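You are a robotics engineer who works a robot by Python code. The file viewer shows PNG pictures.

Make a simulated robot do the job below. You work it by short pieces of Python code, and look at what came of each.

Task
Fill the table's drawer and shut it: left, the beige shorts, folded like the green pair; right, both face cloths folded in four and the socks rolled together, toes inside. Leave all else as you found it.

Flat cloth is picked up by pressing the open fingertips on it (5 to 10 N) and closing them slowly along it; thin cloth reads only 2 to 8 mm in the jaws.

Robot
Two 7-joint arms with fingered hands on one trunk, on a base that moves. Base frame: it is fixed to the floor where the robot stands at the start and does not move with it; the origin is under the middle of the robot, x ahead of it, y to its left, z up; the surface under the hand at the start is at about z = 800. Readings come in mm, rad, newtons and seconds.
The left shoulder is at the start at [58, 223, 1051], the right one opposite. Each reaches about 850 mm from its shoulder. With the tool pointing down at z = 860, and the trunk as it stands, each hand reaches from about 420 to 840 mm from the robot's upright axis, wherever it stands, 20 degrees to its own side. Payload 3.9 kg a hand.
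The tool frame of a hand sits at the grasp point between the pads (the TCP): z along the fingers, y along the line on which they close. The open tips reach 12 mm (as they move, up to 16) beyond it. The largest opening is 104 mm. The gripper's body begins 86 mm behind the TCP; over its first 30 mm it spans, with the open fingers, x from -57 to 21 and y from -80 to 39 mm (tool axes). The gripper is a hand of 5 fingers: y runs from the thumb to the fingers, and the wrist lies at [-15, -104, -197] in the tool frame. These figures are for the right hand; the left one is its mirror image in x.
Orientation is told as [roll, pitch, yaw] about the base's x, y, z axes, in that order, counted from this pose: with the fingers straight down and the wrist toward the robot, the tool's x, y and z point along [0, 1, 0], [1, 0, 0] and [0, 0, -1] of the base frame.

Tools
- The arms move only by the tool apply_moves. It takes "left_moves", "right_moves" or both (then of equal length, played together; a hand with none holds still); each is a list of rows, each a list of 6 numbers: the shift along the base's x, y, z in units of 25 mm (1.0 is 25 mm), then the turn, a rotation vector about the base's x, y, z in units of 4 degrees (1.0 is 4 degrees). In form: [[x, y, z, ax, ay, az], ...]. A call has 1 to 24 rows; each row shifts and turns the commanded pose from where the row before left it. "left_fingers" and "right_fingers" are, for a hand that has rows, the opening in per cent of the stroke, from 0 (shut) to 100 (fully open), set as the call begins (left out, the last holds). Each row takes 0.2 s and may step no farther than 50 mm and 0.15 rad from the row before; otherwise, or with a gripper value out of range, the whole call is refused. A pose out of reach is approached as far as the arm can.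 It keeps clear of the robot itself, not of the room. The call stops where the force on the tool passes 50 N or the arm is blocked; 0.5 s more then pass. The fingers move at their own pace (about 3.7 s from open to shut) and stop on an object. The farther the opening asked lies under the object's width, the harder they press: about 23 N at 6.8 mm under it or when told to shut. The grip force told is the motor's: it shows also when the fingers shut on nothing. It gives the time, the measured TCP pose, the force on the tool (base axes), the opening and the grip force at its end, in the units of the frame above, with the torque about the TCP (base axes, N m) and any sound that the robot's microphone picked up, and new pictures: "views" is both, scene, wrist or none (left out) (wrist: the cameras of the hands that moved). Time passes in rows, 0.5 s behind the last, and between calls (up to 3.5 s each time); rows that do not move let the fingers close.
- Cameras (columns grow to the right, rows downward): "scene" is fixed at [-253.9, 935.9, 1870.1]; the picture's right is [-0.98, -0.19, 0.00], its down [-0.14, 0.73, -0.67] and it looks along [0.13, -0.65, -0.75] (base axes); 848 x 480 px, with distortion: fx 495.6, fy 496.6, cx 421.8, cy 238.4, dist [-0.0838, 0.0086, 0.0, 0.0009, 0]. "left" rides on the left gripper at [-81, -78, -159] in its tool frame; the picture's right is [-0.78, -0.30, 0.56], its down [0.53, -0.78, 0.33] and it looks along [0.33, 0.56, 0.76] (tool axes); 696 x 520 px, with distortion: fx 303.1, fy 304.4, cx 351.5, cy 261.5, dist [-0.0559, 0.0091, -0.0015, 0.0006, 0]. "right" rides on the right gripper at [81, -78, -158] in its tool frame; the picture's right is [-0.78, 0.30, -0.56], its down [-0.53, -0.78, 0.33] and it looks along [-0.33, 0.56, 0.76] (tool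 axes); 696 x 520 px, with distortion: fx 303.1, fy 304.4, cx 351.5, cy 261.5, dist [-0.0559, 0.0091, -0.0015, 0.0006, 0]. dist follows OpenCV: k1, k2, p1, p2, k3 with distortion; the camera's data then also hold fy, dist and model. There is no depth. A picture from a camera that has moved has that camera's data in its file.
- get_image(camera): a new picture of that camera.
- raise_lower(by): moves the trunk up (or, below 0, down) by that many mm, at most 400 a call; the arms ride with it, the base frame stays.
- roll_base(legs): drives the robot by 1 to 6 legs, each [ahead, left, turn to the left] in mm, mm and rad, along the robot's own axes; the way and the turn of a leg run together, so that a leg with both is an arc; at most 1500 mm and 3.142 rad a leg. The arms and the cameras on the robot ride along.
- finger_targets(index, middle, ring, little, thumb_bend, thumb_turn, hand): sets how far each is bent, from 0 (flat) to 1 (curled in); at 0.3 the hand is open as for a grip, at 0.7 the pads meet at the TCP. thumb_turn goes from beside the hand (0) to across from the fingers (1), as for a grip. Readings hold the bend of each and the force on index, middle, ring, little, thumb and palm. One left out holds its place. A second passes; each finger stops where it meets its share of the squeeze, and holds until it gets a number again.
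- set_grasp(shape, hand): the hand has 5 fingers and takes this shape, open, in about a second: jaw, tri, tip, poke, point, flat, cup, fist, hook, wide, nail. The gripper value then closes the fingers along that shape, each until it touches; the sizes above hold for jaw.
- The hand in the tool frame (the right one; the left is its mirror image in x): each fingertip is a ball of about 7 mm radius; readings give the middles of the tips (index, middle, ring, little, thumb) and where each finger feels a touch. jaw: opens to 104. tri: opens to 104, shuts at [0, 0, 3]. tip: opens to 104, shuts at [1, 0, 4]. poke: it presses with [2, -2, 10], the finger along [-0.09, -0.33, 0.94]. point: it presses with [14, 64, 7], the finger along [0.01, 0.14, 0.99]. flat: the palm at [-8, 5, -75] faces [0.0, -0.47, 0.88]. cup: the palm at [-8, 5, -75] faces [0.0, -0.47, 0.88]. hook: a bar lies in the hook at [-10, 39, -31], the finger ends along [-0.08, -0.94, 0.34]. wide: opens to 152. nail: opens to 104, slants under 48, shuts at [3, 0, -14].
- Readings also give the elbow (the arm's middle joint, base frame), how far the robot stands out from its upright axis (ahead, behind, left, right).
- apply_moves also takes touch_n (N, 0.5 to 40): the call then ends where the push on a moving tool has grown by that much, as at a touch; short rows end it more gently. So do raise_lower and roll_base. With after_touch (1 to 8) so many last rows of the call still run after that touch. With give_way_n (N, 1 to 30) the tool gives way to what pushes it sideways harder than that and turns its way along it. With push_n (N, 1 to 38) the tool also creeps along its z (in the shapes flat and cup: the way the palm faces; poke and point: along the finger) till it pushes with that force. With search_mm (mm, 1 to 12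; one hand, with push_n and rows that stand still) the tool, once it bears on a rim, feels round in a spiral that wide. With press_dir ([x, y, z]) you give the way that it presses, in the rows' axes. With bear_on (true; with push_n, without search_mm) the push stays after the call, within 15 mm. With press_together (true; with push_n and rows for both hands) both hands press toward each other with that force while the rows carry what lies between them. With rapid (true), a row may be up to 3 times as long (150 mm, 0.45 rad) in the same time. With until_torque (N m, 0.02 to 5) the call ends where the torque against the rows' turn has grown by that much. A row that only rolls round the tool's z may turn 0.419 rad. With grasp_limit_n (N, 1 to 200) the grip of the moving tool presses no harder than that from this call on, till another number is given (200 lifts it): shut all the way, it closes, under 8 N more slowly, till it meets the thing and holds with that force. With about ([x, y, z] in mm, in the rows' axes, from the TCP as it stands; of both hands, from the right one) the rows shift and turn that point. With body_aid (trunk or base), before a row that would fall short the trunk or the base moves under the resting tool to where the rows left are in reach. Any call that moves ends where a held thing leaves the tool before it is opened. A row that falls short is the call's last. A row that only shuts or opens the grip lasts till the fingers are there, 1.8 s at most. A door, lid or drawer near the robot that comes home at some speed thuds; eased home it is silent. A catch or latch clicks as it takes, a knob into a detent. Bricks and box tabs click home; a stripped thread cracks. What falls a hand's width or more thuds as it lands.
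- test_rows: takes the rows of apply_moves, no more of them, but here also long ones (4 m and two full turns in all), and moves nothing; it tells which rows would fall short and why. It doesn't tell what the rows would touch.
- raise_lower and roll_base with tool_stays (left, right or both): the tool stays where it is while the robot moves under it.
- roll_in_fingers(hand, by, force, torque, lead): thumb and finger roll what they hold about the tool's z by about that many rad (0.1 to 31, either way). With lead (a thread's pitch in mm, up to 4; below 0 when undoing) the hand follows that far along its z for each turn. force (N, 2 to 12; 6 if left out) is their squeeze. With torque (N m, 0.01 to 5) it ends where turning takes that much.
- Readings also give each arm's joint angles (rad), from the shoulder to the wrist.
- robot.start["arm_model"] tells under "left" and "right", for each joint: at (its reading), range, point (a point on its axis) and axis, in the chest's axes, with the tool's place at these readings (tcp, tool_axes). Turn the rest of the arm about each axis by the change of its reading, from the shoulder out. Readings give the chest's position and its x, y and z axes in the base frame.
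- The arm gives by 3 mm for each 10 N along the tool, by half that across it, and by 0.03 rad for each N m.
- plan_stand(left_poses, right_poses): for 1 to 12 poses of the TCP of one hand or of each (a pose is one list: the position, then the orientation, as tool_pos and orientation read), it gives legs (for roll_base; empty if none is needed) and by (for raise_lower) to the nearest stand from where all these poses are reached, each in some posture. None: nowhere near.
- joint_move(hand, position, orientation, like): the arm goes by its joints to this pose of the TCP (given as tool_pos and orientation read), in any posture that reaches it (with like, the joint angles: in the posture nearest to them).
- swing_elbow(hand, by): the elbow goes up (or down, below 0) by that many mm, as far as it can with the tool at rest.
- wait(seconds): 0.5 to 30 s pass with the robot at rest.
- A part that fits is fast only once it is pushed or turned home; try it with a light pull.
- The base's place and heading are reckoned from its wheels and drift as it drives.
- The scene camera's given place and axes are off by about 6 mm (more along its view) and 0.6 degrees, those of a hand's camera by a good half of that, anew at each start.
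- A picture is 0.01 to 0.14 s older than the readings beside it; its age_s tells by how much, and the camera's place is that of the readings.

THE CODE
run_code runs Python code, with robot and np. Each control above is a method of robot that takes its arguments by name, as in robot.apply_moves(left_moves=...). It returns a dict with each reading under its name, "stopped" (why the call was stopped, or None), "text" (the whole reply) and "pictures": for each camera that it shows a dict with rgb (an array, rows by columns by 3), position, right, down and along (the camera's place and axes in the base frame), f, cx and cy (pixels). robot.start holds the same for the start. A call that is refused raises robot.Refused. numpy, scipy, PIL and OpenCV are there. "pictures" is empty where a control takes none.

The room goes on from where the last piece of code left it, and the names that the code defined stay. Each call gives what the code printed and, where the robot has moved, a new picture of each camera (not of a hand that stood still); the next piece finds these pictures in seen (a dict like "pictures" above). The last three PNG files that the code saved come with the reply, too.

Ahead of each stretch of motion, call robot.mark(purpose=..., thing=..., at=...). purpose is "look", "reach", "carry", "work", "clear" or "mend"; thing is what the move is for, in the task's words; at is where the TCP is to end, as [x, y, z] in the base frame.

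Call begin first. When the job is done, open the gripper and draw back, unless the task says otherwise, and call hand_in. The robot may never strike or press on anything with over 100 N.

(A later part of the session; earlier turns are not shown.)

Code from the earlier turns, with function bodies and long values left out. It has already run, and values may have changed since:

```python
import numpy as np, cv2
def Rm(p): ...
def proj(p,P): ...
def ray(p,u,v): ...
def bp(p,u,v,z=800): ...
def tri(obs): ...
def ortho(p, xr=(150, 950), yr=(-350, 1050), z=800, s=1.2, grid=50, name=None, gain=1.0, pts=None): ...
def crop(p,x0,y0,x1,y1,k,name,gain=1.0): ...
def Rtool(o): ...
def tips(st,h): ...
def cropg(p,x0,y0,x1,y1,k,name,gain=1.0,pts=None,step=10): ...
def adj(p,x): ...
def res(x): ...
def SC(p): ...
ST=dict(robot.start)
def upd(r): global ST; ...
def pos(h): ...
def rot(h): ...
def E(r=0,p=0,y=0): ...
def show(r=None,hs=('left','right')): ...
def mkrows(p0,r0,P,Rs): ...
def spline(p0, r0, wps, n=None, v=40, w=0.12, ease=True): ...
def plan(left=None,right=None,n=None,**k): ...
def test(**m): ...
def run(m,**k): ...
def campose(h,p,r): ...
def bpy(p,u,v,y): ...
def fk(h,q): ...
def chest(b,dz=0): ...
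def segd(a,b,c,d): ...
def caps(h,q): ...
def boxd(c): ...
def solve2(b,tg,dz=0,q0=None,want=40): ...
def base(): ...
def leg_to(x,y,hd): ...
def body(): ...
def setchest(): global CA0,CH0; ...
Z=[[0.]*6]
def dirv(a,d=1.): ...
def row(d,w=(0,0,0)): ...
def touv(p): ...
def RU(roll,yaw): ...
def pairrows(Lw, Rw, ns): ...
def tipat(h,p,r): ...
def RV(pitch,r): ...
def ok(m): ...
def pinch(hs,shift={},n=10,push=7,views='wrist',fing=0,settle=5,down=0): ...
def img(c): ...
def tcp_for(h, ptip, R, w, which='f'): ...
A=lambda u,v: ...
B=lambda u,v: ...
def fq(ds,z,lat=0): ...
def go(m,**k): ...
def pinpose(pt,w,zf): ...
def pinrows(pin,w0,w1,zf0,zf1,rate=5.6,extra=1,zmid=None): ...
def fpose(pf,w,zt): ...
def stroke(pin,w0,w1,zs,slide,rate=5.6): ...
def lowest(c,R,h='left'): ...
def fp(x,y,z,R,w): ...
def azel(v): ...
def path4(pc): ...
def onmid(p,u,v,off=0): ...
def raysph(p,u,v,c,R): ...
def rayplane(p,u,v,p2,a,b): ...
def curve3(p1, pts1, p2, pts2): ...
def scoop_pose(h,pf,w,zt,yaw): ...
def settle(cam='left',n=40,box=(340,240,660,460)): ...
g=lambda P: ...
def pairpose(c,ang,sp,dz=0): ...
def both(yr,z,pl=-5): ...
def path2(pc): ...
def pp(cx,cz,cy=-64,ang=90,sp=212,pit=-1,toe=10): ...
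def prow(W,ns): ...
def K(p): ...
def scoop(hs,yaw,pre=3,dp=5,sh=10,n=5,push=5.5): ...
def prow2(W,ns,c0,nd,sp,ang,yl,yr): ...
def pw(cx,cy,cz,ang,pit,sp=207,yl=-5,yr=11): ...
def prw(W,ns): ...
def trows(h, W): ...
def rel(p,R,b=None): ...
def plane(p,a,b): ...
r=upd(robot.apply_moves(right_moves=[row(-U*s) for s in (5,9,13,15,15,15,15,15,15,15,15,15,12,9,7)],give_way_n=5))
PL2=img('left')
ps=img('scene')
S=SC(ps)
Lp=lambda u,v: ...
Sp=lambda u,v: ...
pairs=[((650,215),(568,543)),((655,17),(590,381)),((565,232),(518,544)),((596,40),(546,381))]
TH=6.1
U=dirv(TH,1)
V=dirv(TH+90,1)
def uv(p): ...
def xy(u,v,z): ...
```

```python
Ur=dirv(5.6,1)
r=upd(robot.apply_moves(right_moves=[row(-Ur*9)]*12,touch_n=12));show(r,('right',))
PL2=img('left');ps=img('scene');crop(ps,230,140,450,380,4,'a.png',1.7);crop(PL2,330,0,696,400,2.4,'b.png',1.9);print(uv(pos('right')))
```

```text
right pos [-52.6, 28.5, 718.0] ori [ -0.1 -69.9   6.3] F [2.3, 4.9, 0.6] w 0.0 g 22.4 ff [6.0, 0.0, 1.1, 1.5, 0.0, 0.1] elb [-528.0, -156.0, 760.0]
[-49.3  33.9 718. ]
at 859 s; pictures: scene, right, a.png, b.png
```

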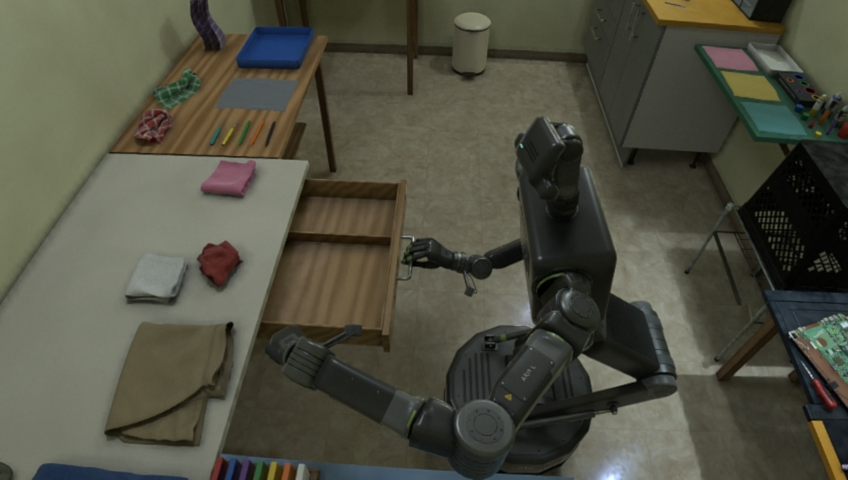

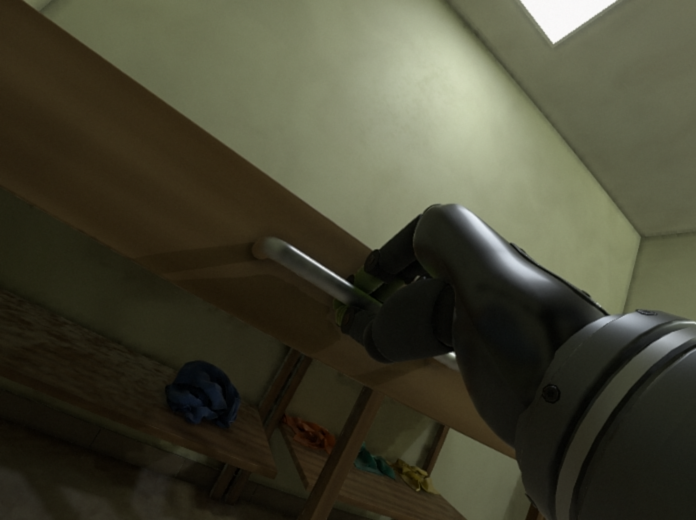

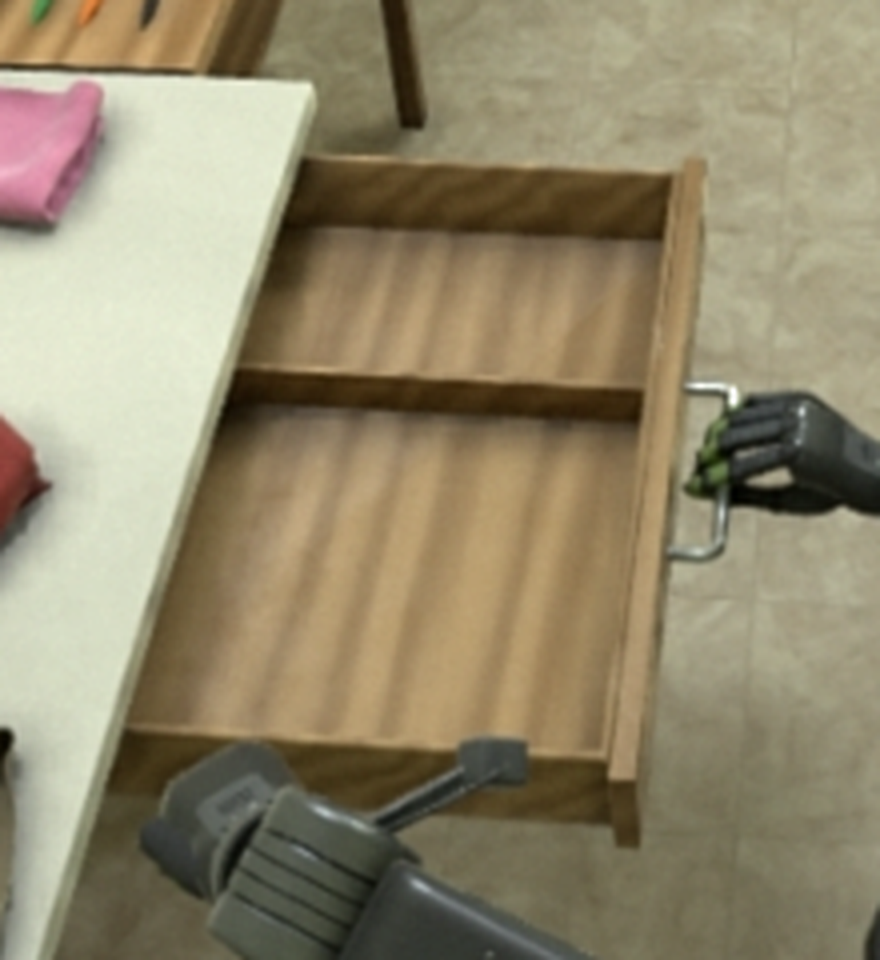

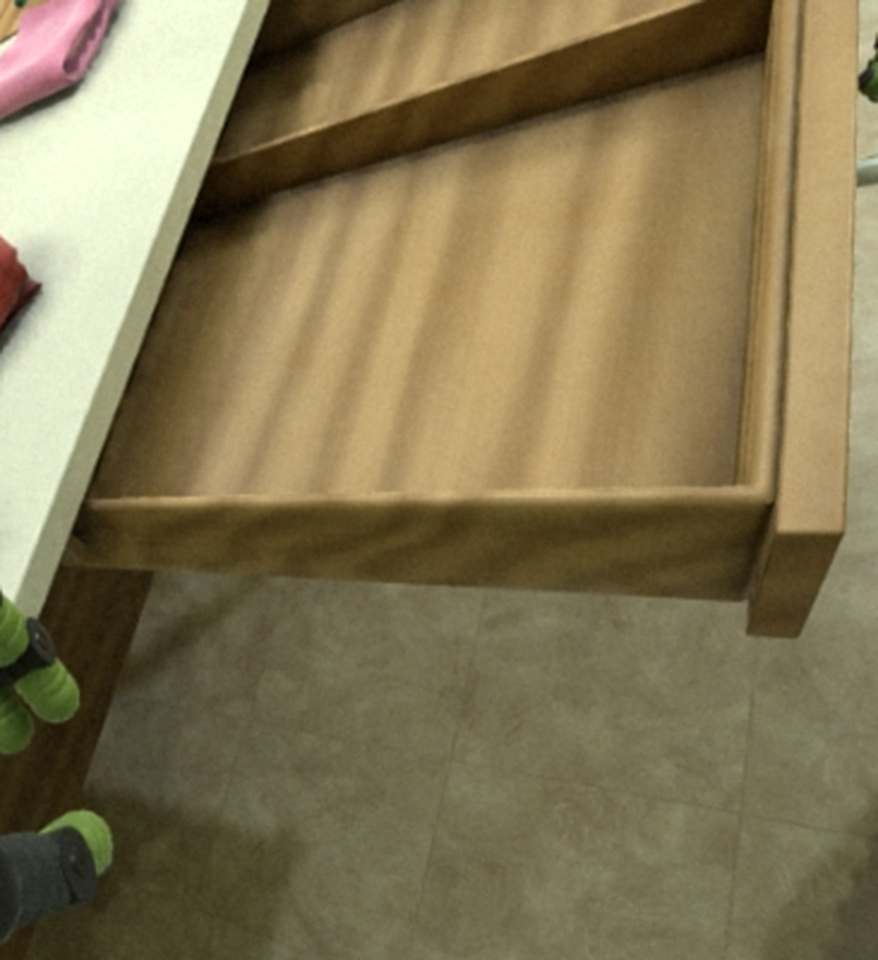

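```python
robot.mark(purpose="clear",thing="drawer",at=[130,110,930])
r=upd(robot.apply_moves(right_moves=[row((0,0,1.2))]*6,right_fingers=38));show(r,('right',))
p0=pos('right');b=base()
Wr=[(p0-Ur*34+[0,0,4],None),(p0-Ur*36+[0,0,45],None),rel([440,-175,825],E(0,-66,0)),rel([560,-160,870],E(0,-55,5)),rel([630,-140,905],E(0,-35,8)),rel([620,-110,930],E(0,-6,10))]
pl=pos('left');Rl=rot('left')
Wl=[(pl,None),(pl,None),(pl,None),rel([610,220,928],E(0,-5,-38)),rel([618,160,930],E(0,-5,-22)),rel([620,110,930],E(0,-6,-10))]
m=pairrows(Wl,Wr,[3,3,4,4,4,5])
r=go(m);show(r)
PL2=img('left');PR2=img('right');ps=img('scene');crop(ps,230,140,450,380,4,'a.png',1.7)
```

```text
right pos [-53.4, 26.0, 726.7] ori [  0.2 -70.1   5.9] F [0.2, 0.1, 0.0] w 39.2 g 0.2 ff [0.1, 0.1, 0.0, 0.0, 0.0, 0.0] elb [-531.0, -156.0, 762.0]
left pos [128.5, 333.5, 929.9] ori [-0.1 -6.  -2.6] F [0.1, 0.8, 0.4] w 26.0 g 0.0 ff [0.0, 0.0, 0.0, 0.0, 0.1, 0.0] elb [-209.0, 561.0, 1182.0]
right pos [155.4, 115.2, 930.3] ori [-0.4 -6.  17.4] F [0.3, 0.3, 0.1] w 39.3 g 0.1 ff [0.0, 0.1, 0.0, 0.0, 0.0, 0.0] elb [-100.0, -65.0, 880.0]
at 867 s; pictures: scene, right, left, a.png
```

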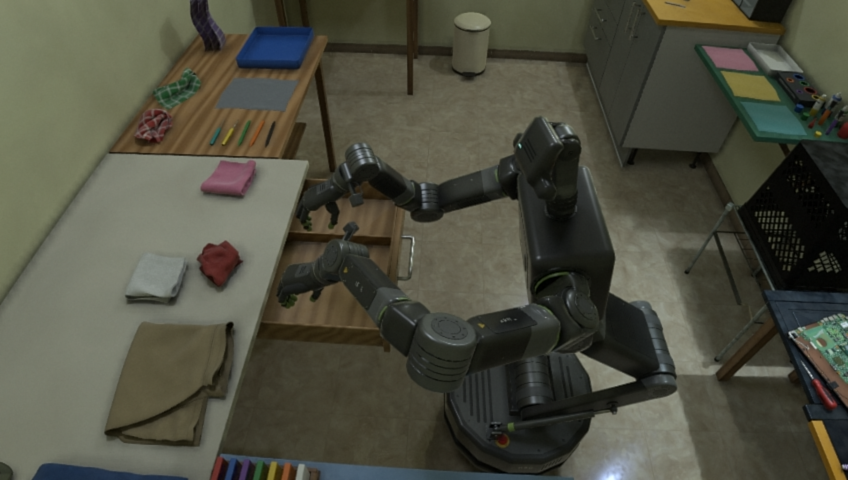

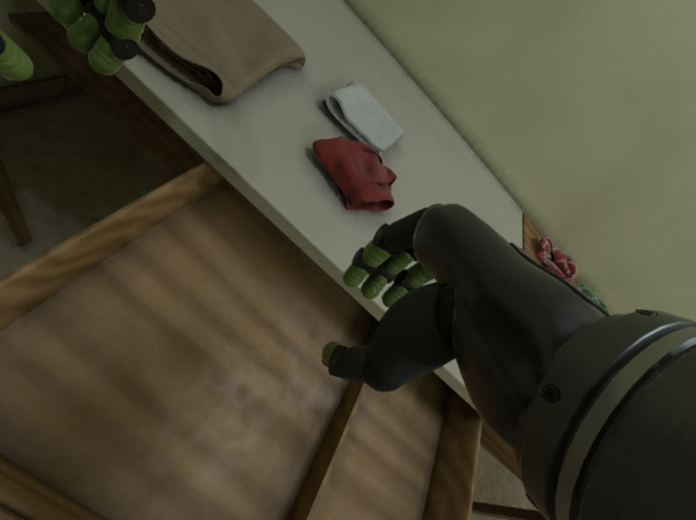

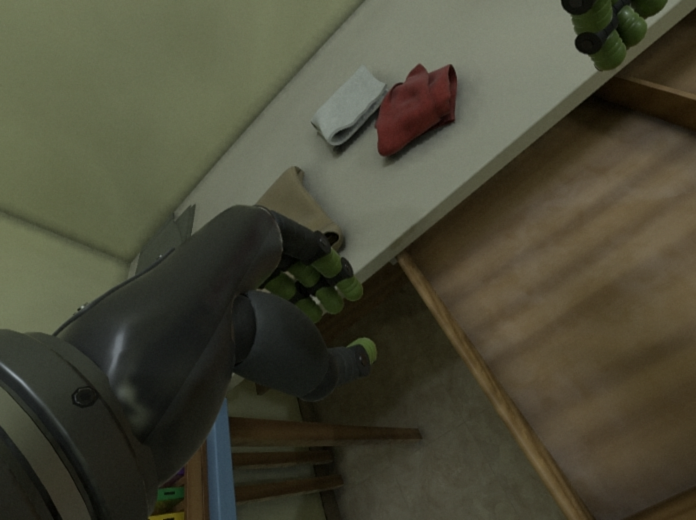

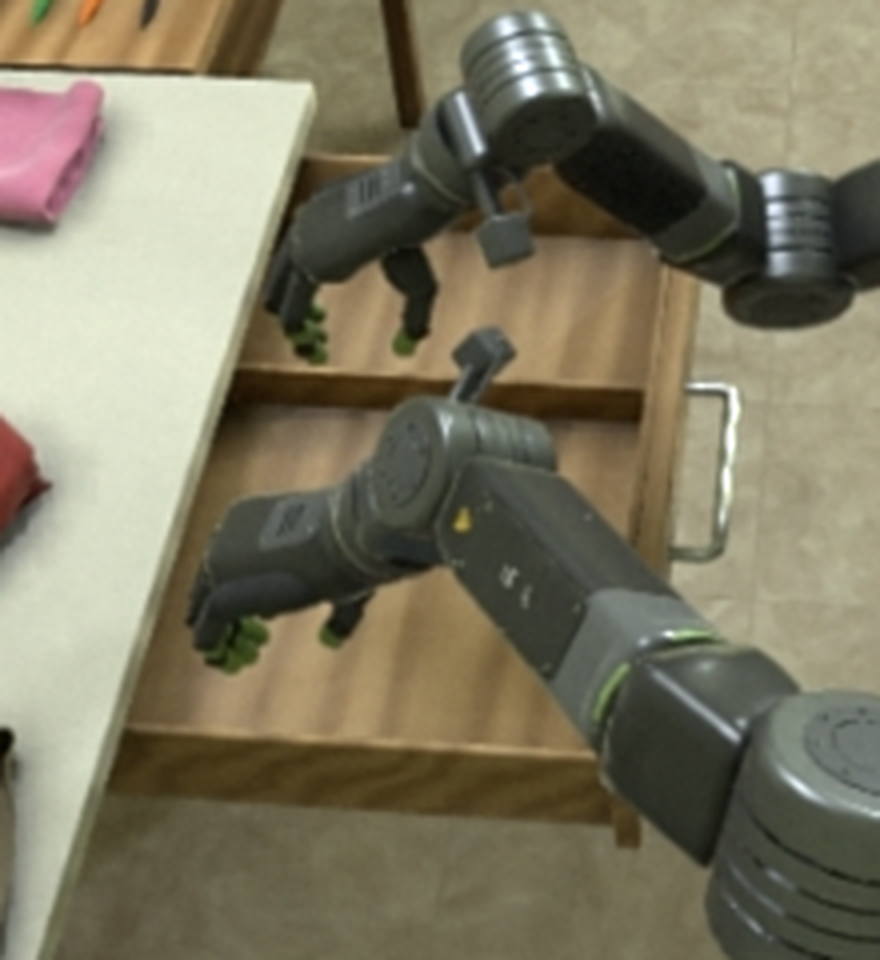

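```python
print(ST['left_joint angles'],ST['right_joint angles'])
robot.mark(purpose="reach",thing="beige shorts",at=[525,450,820])
r=upd(robot.swing_elbow(hand='right',by=240));show(r);print(ST['right_joint angles'],r['text'][-300:])
```

```text
[2.29, 0.546, -2.091, 1.686, 1.323, -0.873, 1.126] [1.175, 0.124, -0.372, 1.686, 0.323, -1.822, 0.295]
left pos [128.8, 333.1, 929.8] ori [-0.1 -6.  -2.6] F [-0.2, 0.8, 0.5] w 26.0 g 0.0 ff [0.2, 0.0, 0.0, 0.0, 0.0, 0.0] elb [-209.0, 561.0, 1183.0]
right pos [156.2, 115.4, 929.1] ori [ 0.1 -5.9 17.3] F [0.6, 0.3, 0.6] w 39.3 g 0.0 ff [0.1, 0.0, 0.0, 0.0, 0.0, 0.1] elb [-99.0, -205.9, 1121.0]
[2.044, 0.618, -1.749, 1.679, 1.183, -1.086, 1.028] right_elbow: [-99.0, -205.9, 1121.0]
trunk travel left (down, up): [-168.0, 223.0]
robot x, y, heading: [-473.2, 146.1, 0.127]
stands out: [680.0, 420.0, 460.0, 470.0]
chest position: [-449.8, 149.8, 1049.4]
chest axes: [[0.9762, 0.1219, -0.1796], [-0.1239, 0.9923, 0.0001], [0.1782, 0.0222, 0.9837]]
at 869 s; pictures: scene
```

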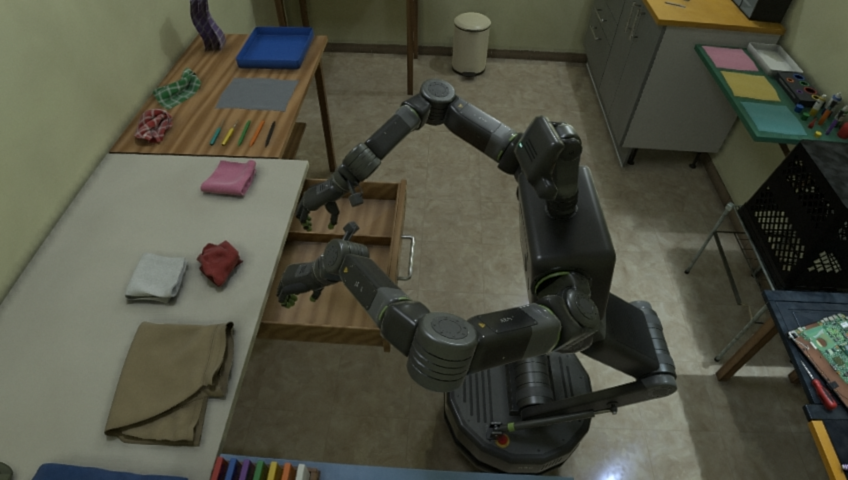

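```python
S=SC(img('scene'))
ortho(S,(220,600),(340,740),812,2.3,grid=20,name='a.png',gain=1.5)
for d in (700,730):
    m={};m.update(trows('left',[rel([d,100,850],E(0,5,-8)),rel([d,100,815],E(0,14,-8))]));m.update(trows('right',[rel([d,-100,850],E(0,5,8)),rel([d,-100,815],E(0,14,8))]))
    print(d,robot.test_rows(**m)['text'].split('\n')[0][:300])
r=upd(robot.roll_base(legs=[leg_to(-185,325,14.5)]));print(r['stopped'],base());show(r)
PL2=img('left');PR2=img('right');ps=img('scene')
ortho(PL2,(220,620),(340,740),812,2.3,grid=20,name='b.png',gain=1.7)
ortho(PR2,(220,620),(340,740),812,2.3,grid=20,name='c.png',gain=1.7)
```

```text
700 every row is in reach
730 every row is in reach
None [-1.811e+02  3.220e+02  2.420e-01]
left pos [392.9, 578.2, 930.4] ori [-0.1 -6.   4. ] F [-0.2, 1.1, 0.4] w 26.0 g 0.0 ff [0.0, 0.1, 0.0, 0.0, 0.0, 0.1] elb [31.0, 766.0, 1183.0]
right pos [445.3, 364.9, 929.7] ori [ 0. -6. 24.] F [0.0, 0.6, 0.5] w 39.3 g 0.1 ff [0.1, 0.0, 0.0, 0.1, 0.0, 0.1] elb [229.0, 16.0, 1120.0]
at 872 s; pictures: scene, right, left, a.png, b.png, c.png
```

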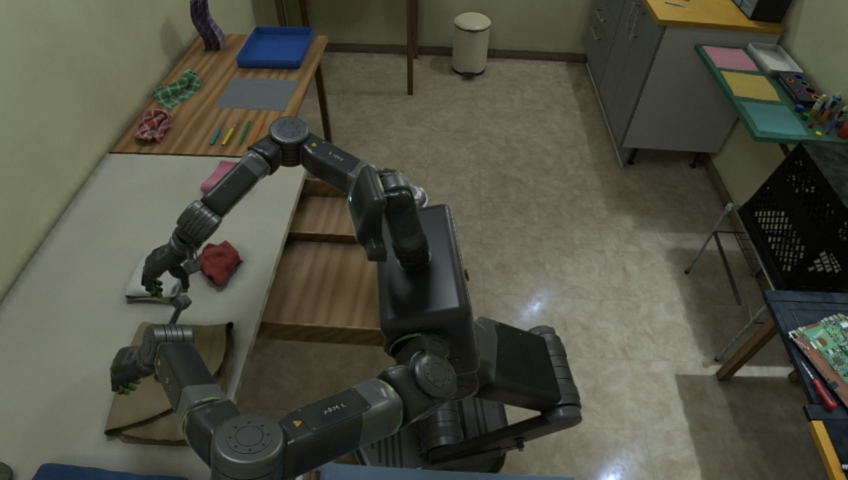

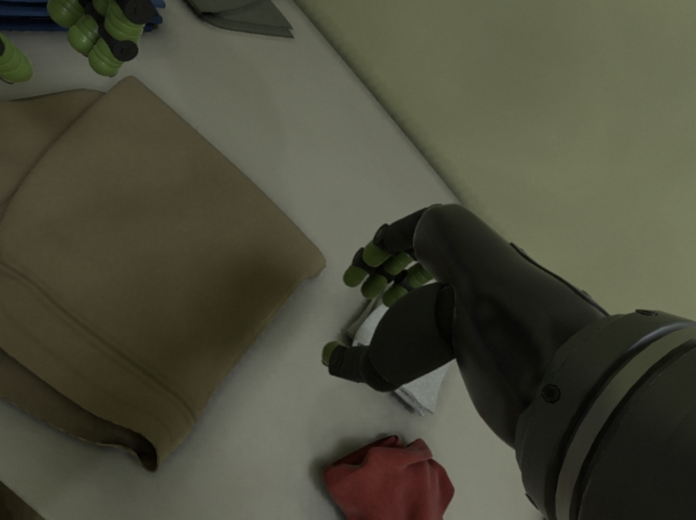

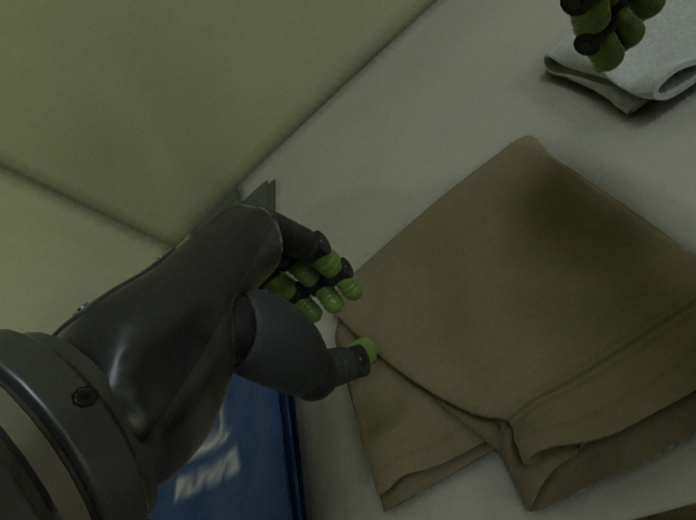

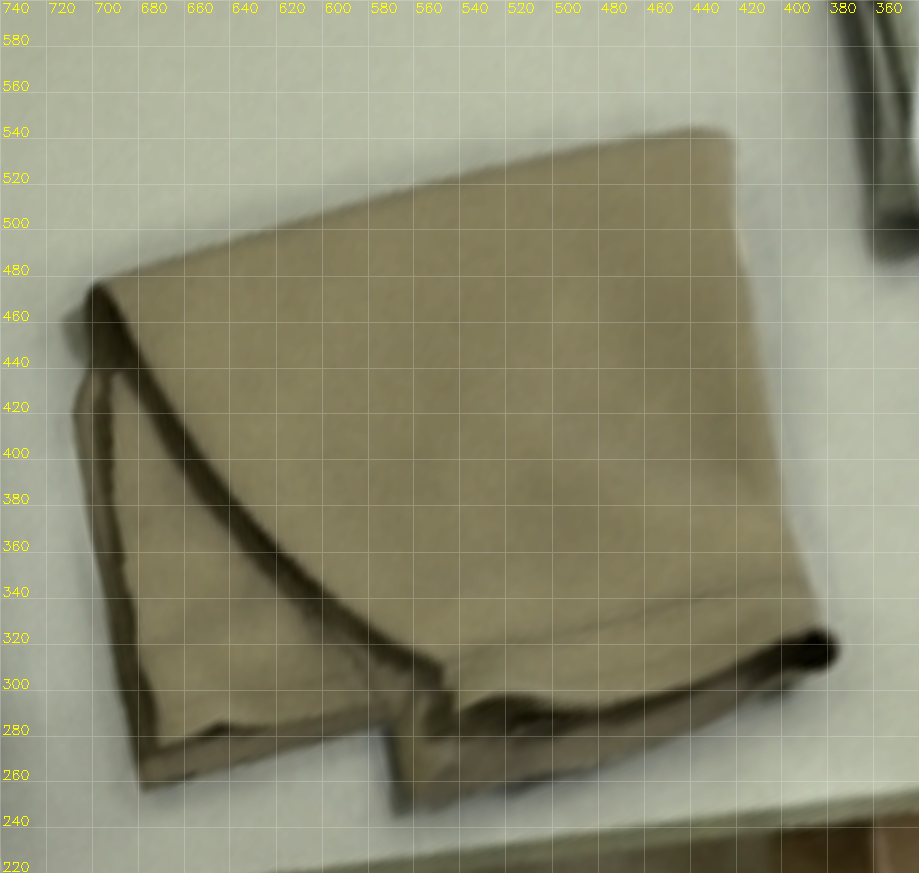

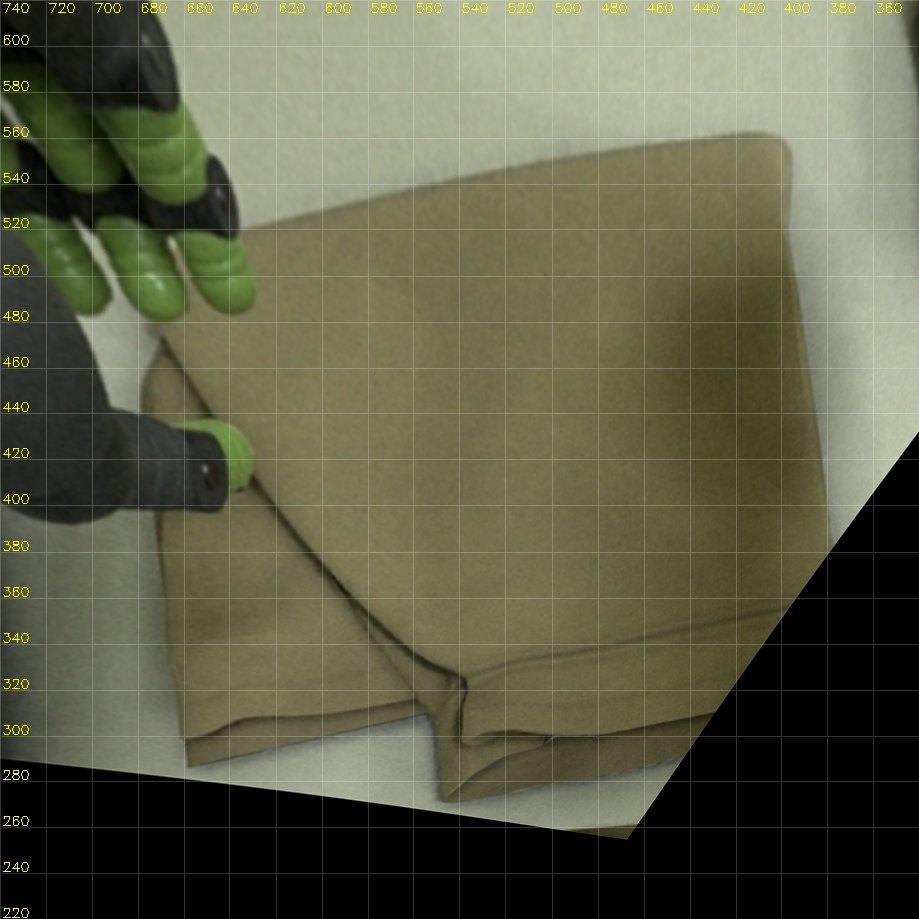

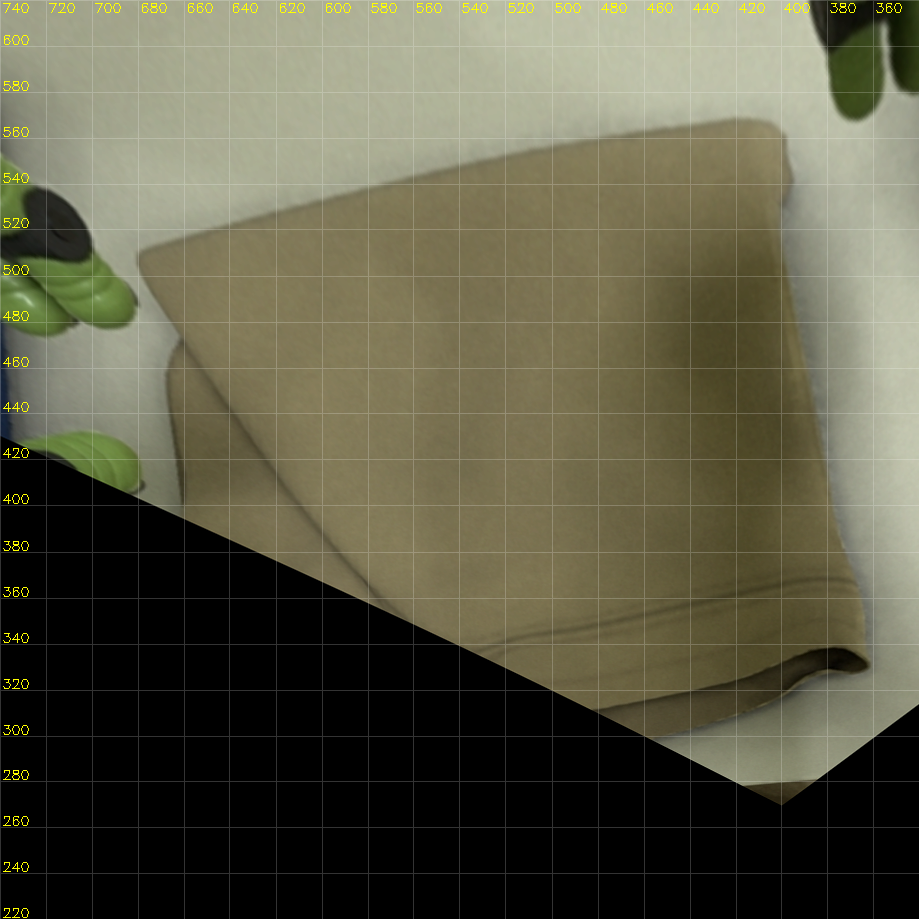

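```python
RL=E(0,10,3);RR=E(0,10,19)
cL=tcp_for('left',[532,639,808],RL,42,'f');cR=tcp_for('right',[570,446,808],RR,42,'f');print(cL,cR)
robot.mark(purpose="reach",thing="beige shorts",at=[float(x) for x in cR])
m=pairrows([(cL+[-25,-10,75],E(0,4,3)),(cL+[0,0,40],RL),(cL+[0,0,16],RL)],[(cR+[-25,-15,75],E(0,4,20)),(cR+[0,0,40],RR),(cR+[0,0,16],RR)],[5,3,3])
r=go(m,left_fingers=40,right_fingers=40);show(r);print(np.round(tips(ST,'left'),1),np.round(tips(ST,'right'),1))
PL2=img('left');PR2=img('right')
ortho(PL2,(440,600),(560,720),812,5,grid=10,pts=tips(ST,'left'),name='a.png',gain=2.2)
ortho(PR2,(480,640),(360,520),812,5,grid=10,pts=tips(ST,'right'),name='b.png',gain=2.2)
```

```text
[505.07010867 637.5886642  816.30897611] [544.50234385 437.22045291 816.30897611]
left pos [504.9, 638.1, 831.7] ori [ 0.  10.1  2.9] F [-0.1, 0.7, 0.3] w 40.6 g 0.1 ff [0.1, 0.1, 0.0, 0.0, 0.1, 0.1] elb [130.0, 667.0, 1067.0]
right pos [545.1, 437.8, 832.2] ori [ 0.  10.  18.8] F [0.7, 0.5, 1.0] w 40.9 g 0.0 ff [0.0, 0.0, 0.0, 0.1, 0.0, 0.0] elb [245.0, 210.0, 1050.0]
[[531.3 633.9 823.2]
 [531.5 649.6 822.9]
 [532.4 666.2 826.3]
 [534.7 682.5 838. ]
 [477.3 636.4 833.1]] [[569.  452.4 823.8]
 [574.6 435.3 822.8]
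 [579.1 420.2 827.1]
 [588.5 408.1 839.6]
 [518.  427.7 834.4]]
at 875 s; pictures: scene, right, left, a.png, b.png
```

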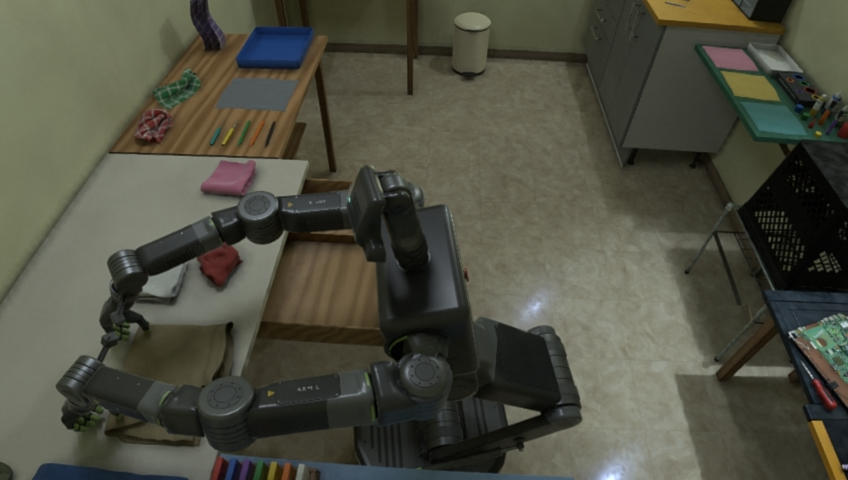

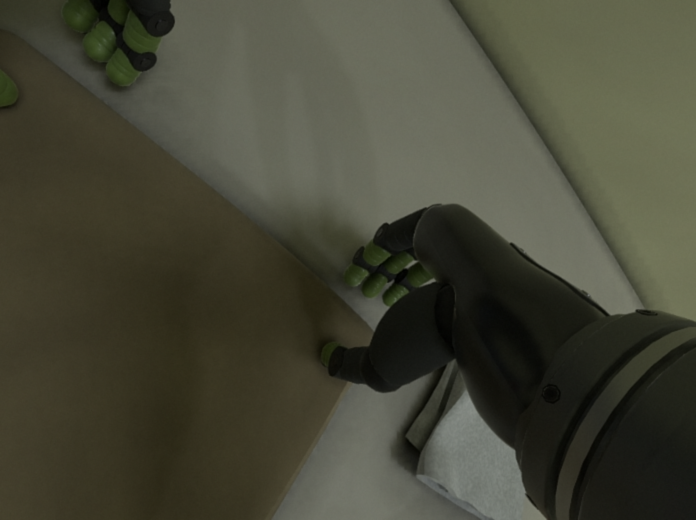

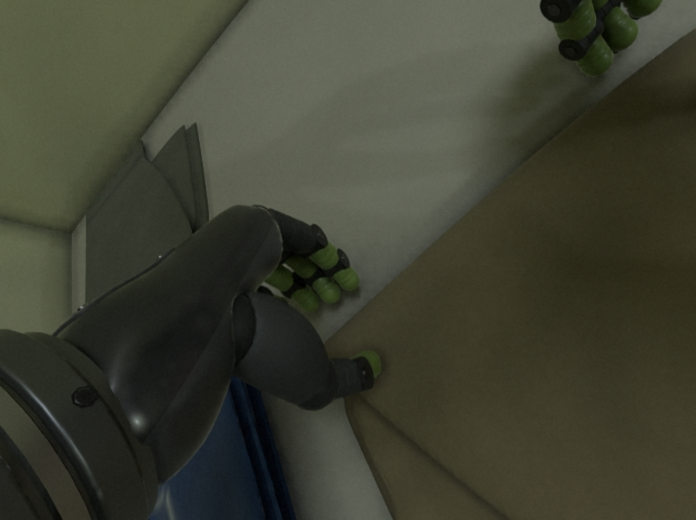

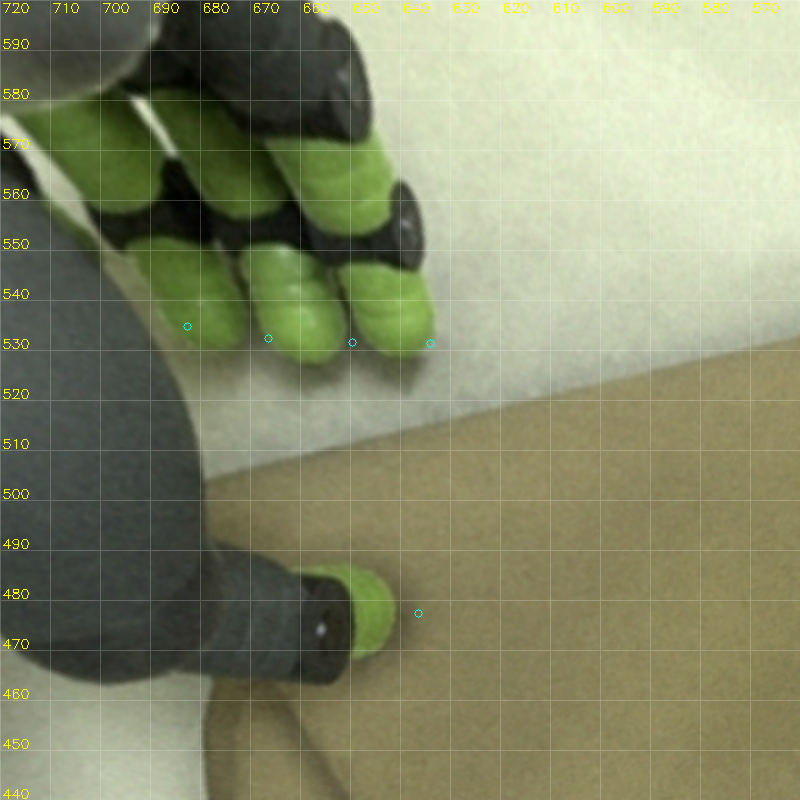

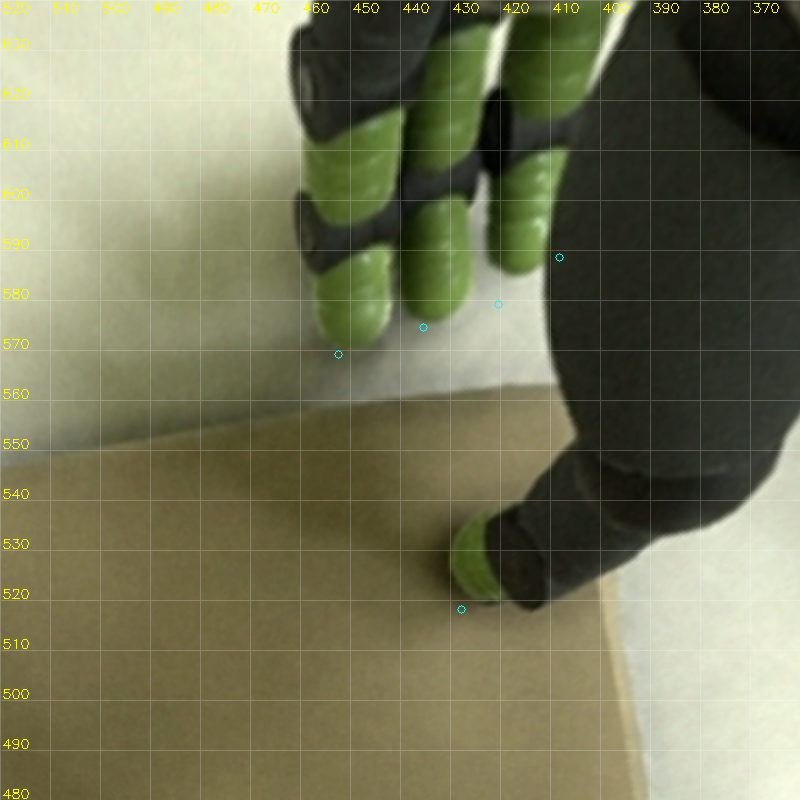

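```python
robot.mark(purpose="work",thing="beige shorts",at=[530,432,816])
r=upd(robot.apply_moves(left_moves=[row((-1.3,0,-3.7))]*3+Z*5,right_moves=[row((-0.7,0,-3.7))]*3+Z*5,push_n=5,press_dir=[0,0,-1]));show(r);print(np.round(tips(ST,'left'),1),np.round(tips(ST,'right'),1))
PL2=img('left');PR2=img('right');crop(PL2,250,200,550,450,3,'a.png',2.2);crop(PR2,200,180,500,430,3,'b.png',2.2)
```

```text
left pos [501.6, 637.7, 816.3] ori [-0.1  9.6  2.9] F [0.6, 0.6, 5.7] w 41.3 g 0.0 ff [4.9, 0.0, 0.0, 0.1, 0.1, 0.1] elb [127.0, 675.0, 1061.0]
right pos [541.8, 437.5, 818.0] ori [ 0.1 10.  18.8] F [0.4, 0.9, 1.2] w 41.0 g 0.0 ff [0.1, 0.0, 0.0, 0.1, 0.0, 0.0] elb [246.0, 206.0, 1043.0]
[[527.5 633.2 808. ]
 [528.3 649.2 807.7]
 [529.1 665.8 811.1]
 [531.3 682.1 822.8]
 [472.3 634.9 818.6]] [[565.7 452.1 809.6]
 [571.3 435.  808.6]
 [575.8 419.9 812.9]
 [585.2 407.8 825.4]
 [514.7 427.4 820.2]]
at 877 s; pictures: scene, right, left, a.png, b.png
```

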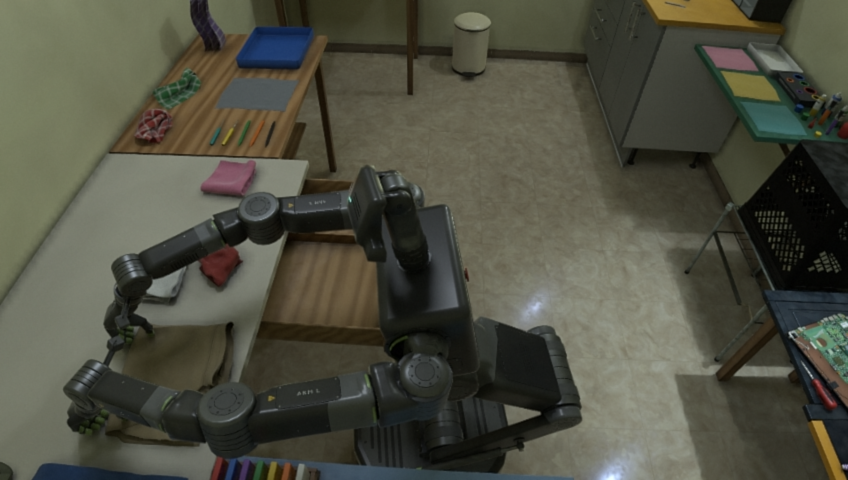

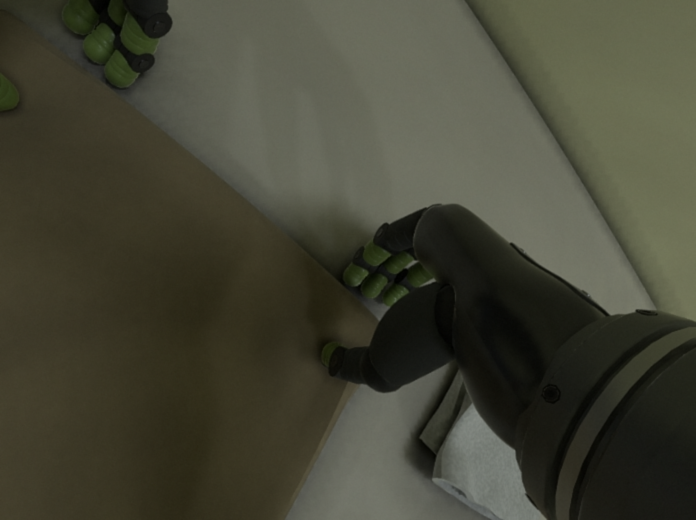

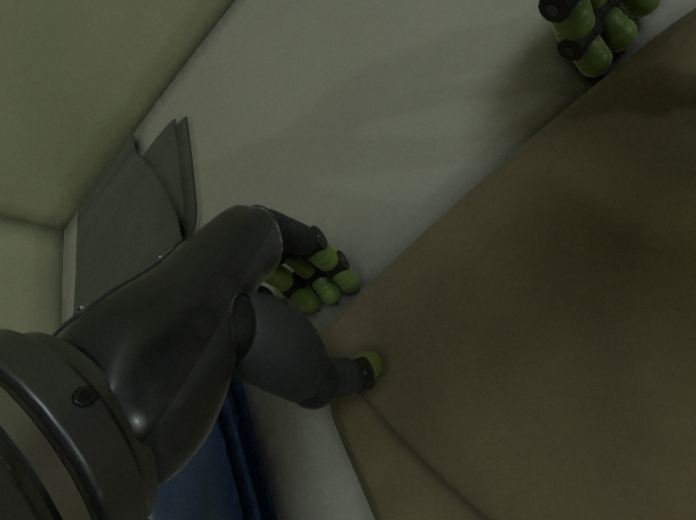

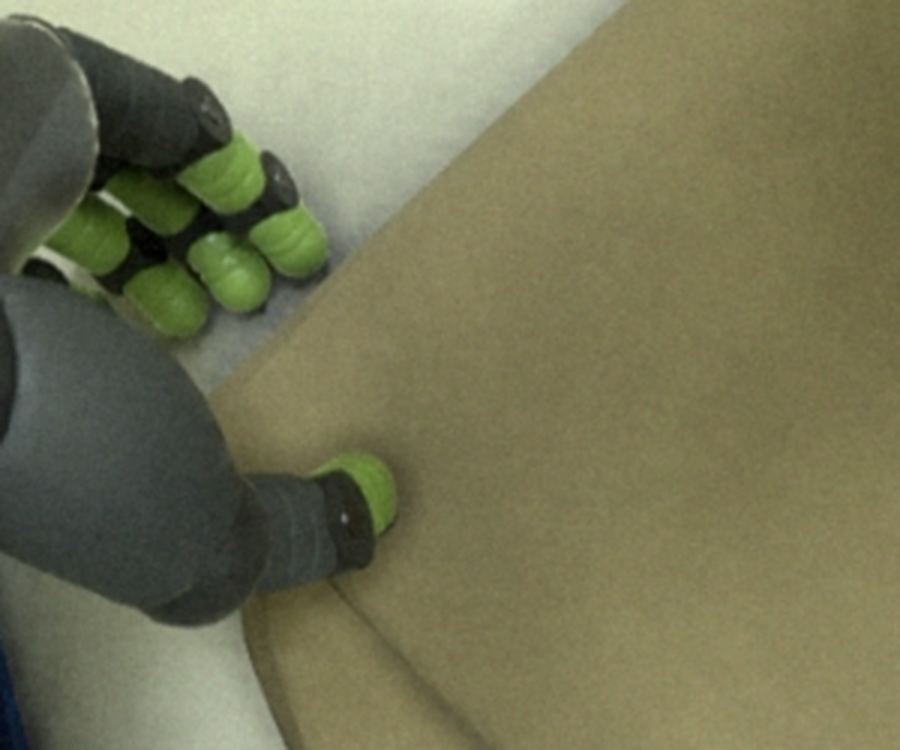

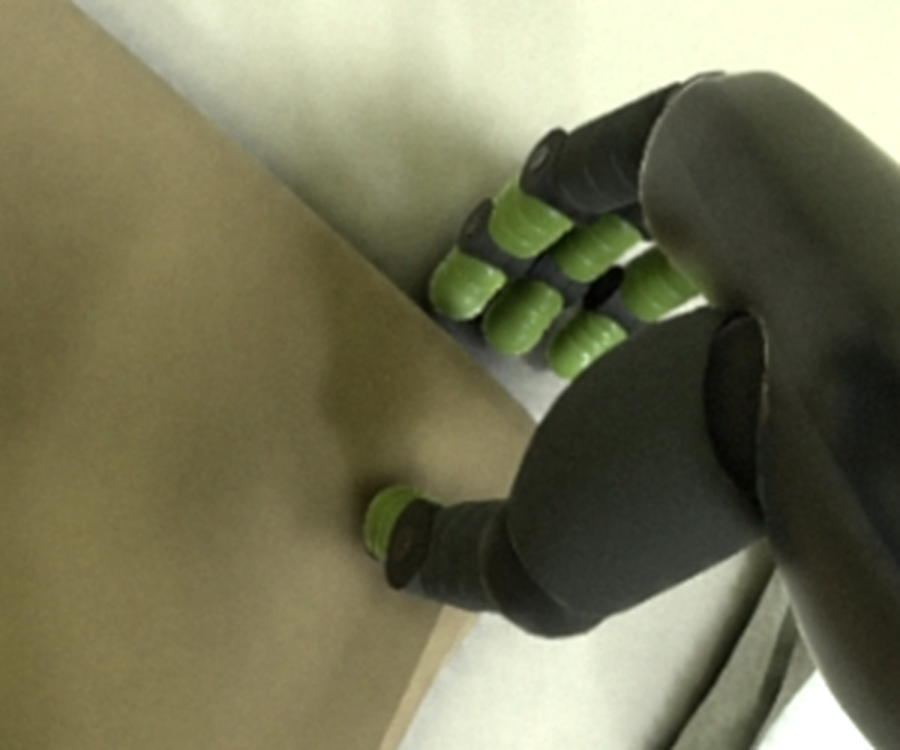

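```python
YW=dict(left=3,right=19)
kw={h+'_moves':[row((0,0,-0.8),E(0,0,YW[h]).apply([0,-1.5,0]))]*2+Z*3 for h in YW}
r=upd(robot.apply_moves(**kw,push_n=6,press_dir=[0,0,-1]));show(r);print(np.round(tips(ST,'left'),1),np.round(tips(ST,'right'),1))
```

```text
left pos [501.0, 637.3, 815.4] ori [-0.2  6.8  2.8] F [-0.2, 0.2, 6.7] w 39.6 g 0.0 ff [3.6, 0.1, 0.0, 0.0, 0.0, 0.0] elb [120.0, 691.0, 1065.0]
right pos [541.5, 437.4, 815.7] ori [ 0.1  7.2 18.7] F [0.4, 1.3, 5.5] w 41.4 g 0.1 ff [0.6, 0.1, 0.0, 0.1, 0.1, 0.0] elb [250.0, 188.0, 1043.0]
[[528.2 633.1 807.8]
 [528.1 648.7 808.1]
 [528.8 665.4 811.5]
 [530.4 681.6 823.3]
 [471.6 634.5 816.3]] [[565.8 452.1 808.7]
 [571.4 434.9 807.7]
 [575.7 419.8 811.9]
 [584.4 407.4 824.6]
 [514.3 427.4 816.4]]
at 879 s; pictures: scene
```

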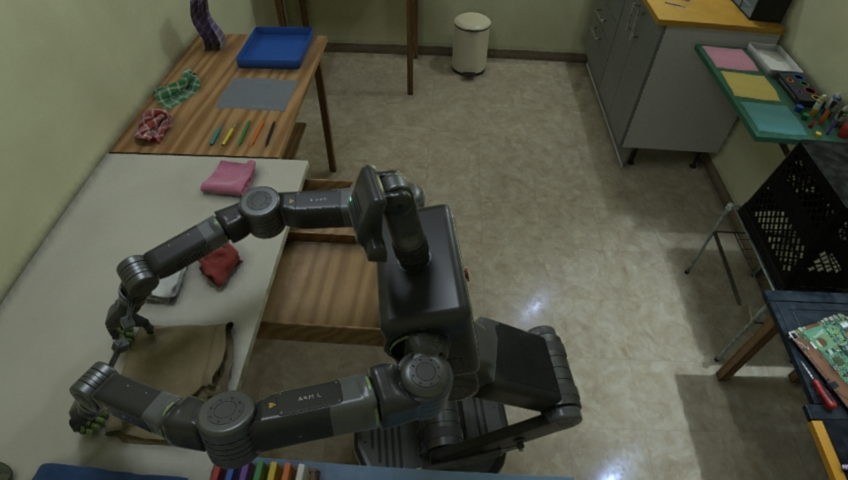

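```python
r=scoop(('left','right'),YW,pre=0,dp=9,sh=16,n=7,push=6)
print(np.round(tips(ST,'left'),1),np.round(tips(ST,'right'),1))
PL2=img('left');PR2=img('right');crop(PL2,250,200,550,450,3,'a.png',2.2);crop(PR2,200,180,500,430,3,'b.png',2.2)
```

```text
left pos [485.5, 636.3, 812.9] ori [ 0.1 15.8  3.2] F [2.0, -0.7, 5.4] w 0.6 g 23.0 ff [1.4, 0.4, 0.0, 0.0, 0.1, 0.0] elb [133.0, 659.0, 1056.0]
right pos [526.8, 433.9, 813.7] ori [-0.1 15.9 19. ] F [-20.0, -9.5, 14.2] w 0.0 g 22.9 ff [0.0, 0.0, 0.1, 0.1, 0.0, 0.0] elb [240.0, 226.0, 1040.0]
left [[-6.7, 2.9, 3.8], [6.7, 2.1, 5.6], [26.6, 0.1, 0.4], [43.1, 1.9, -11.7], [-2.1, -15.1, 1.9]]
right [[7.6, 2.0, 3.8], [-6.6, 0.6, 5.1], [-28.0, 0.5, 1.3], [-43.0, 2.5, -11.3], [1.7, -16.8, 2.5]]
[[487.6 629.7 808.4]
 [485.6 643.  807. ]
 [484.  662.9 812.5]
 [488.1 679.6 823.7]
 [470.6 633.4 815.2]] [[525.2 441.4 809.5]
 [528.2 427.4 808.6]
 [536.1 407.5 812.4]
 [546.  395.1 824. ]
 [510.3 430.  815.9]]
at 882 s; pictures: scene, right, left, a.png, b.png
```

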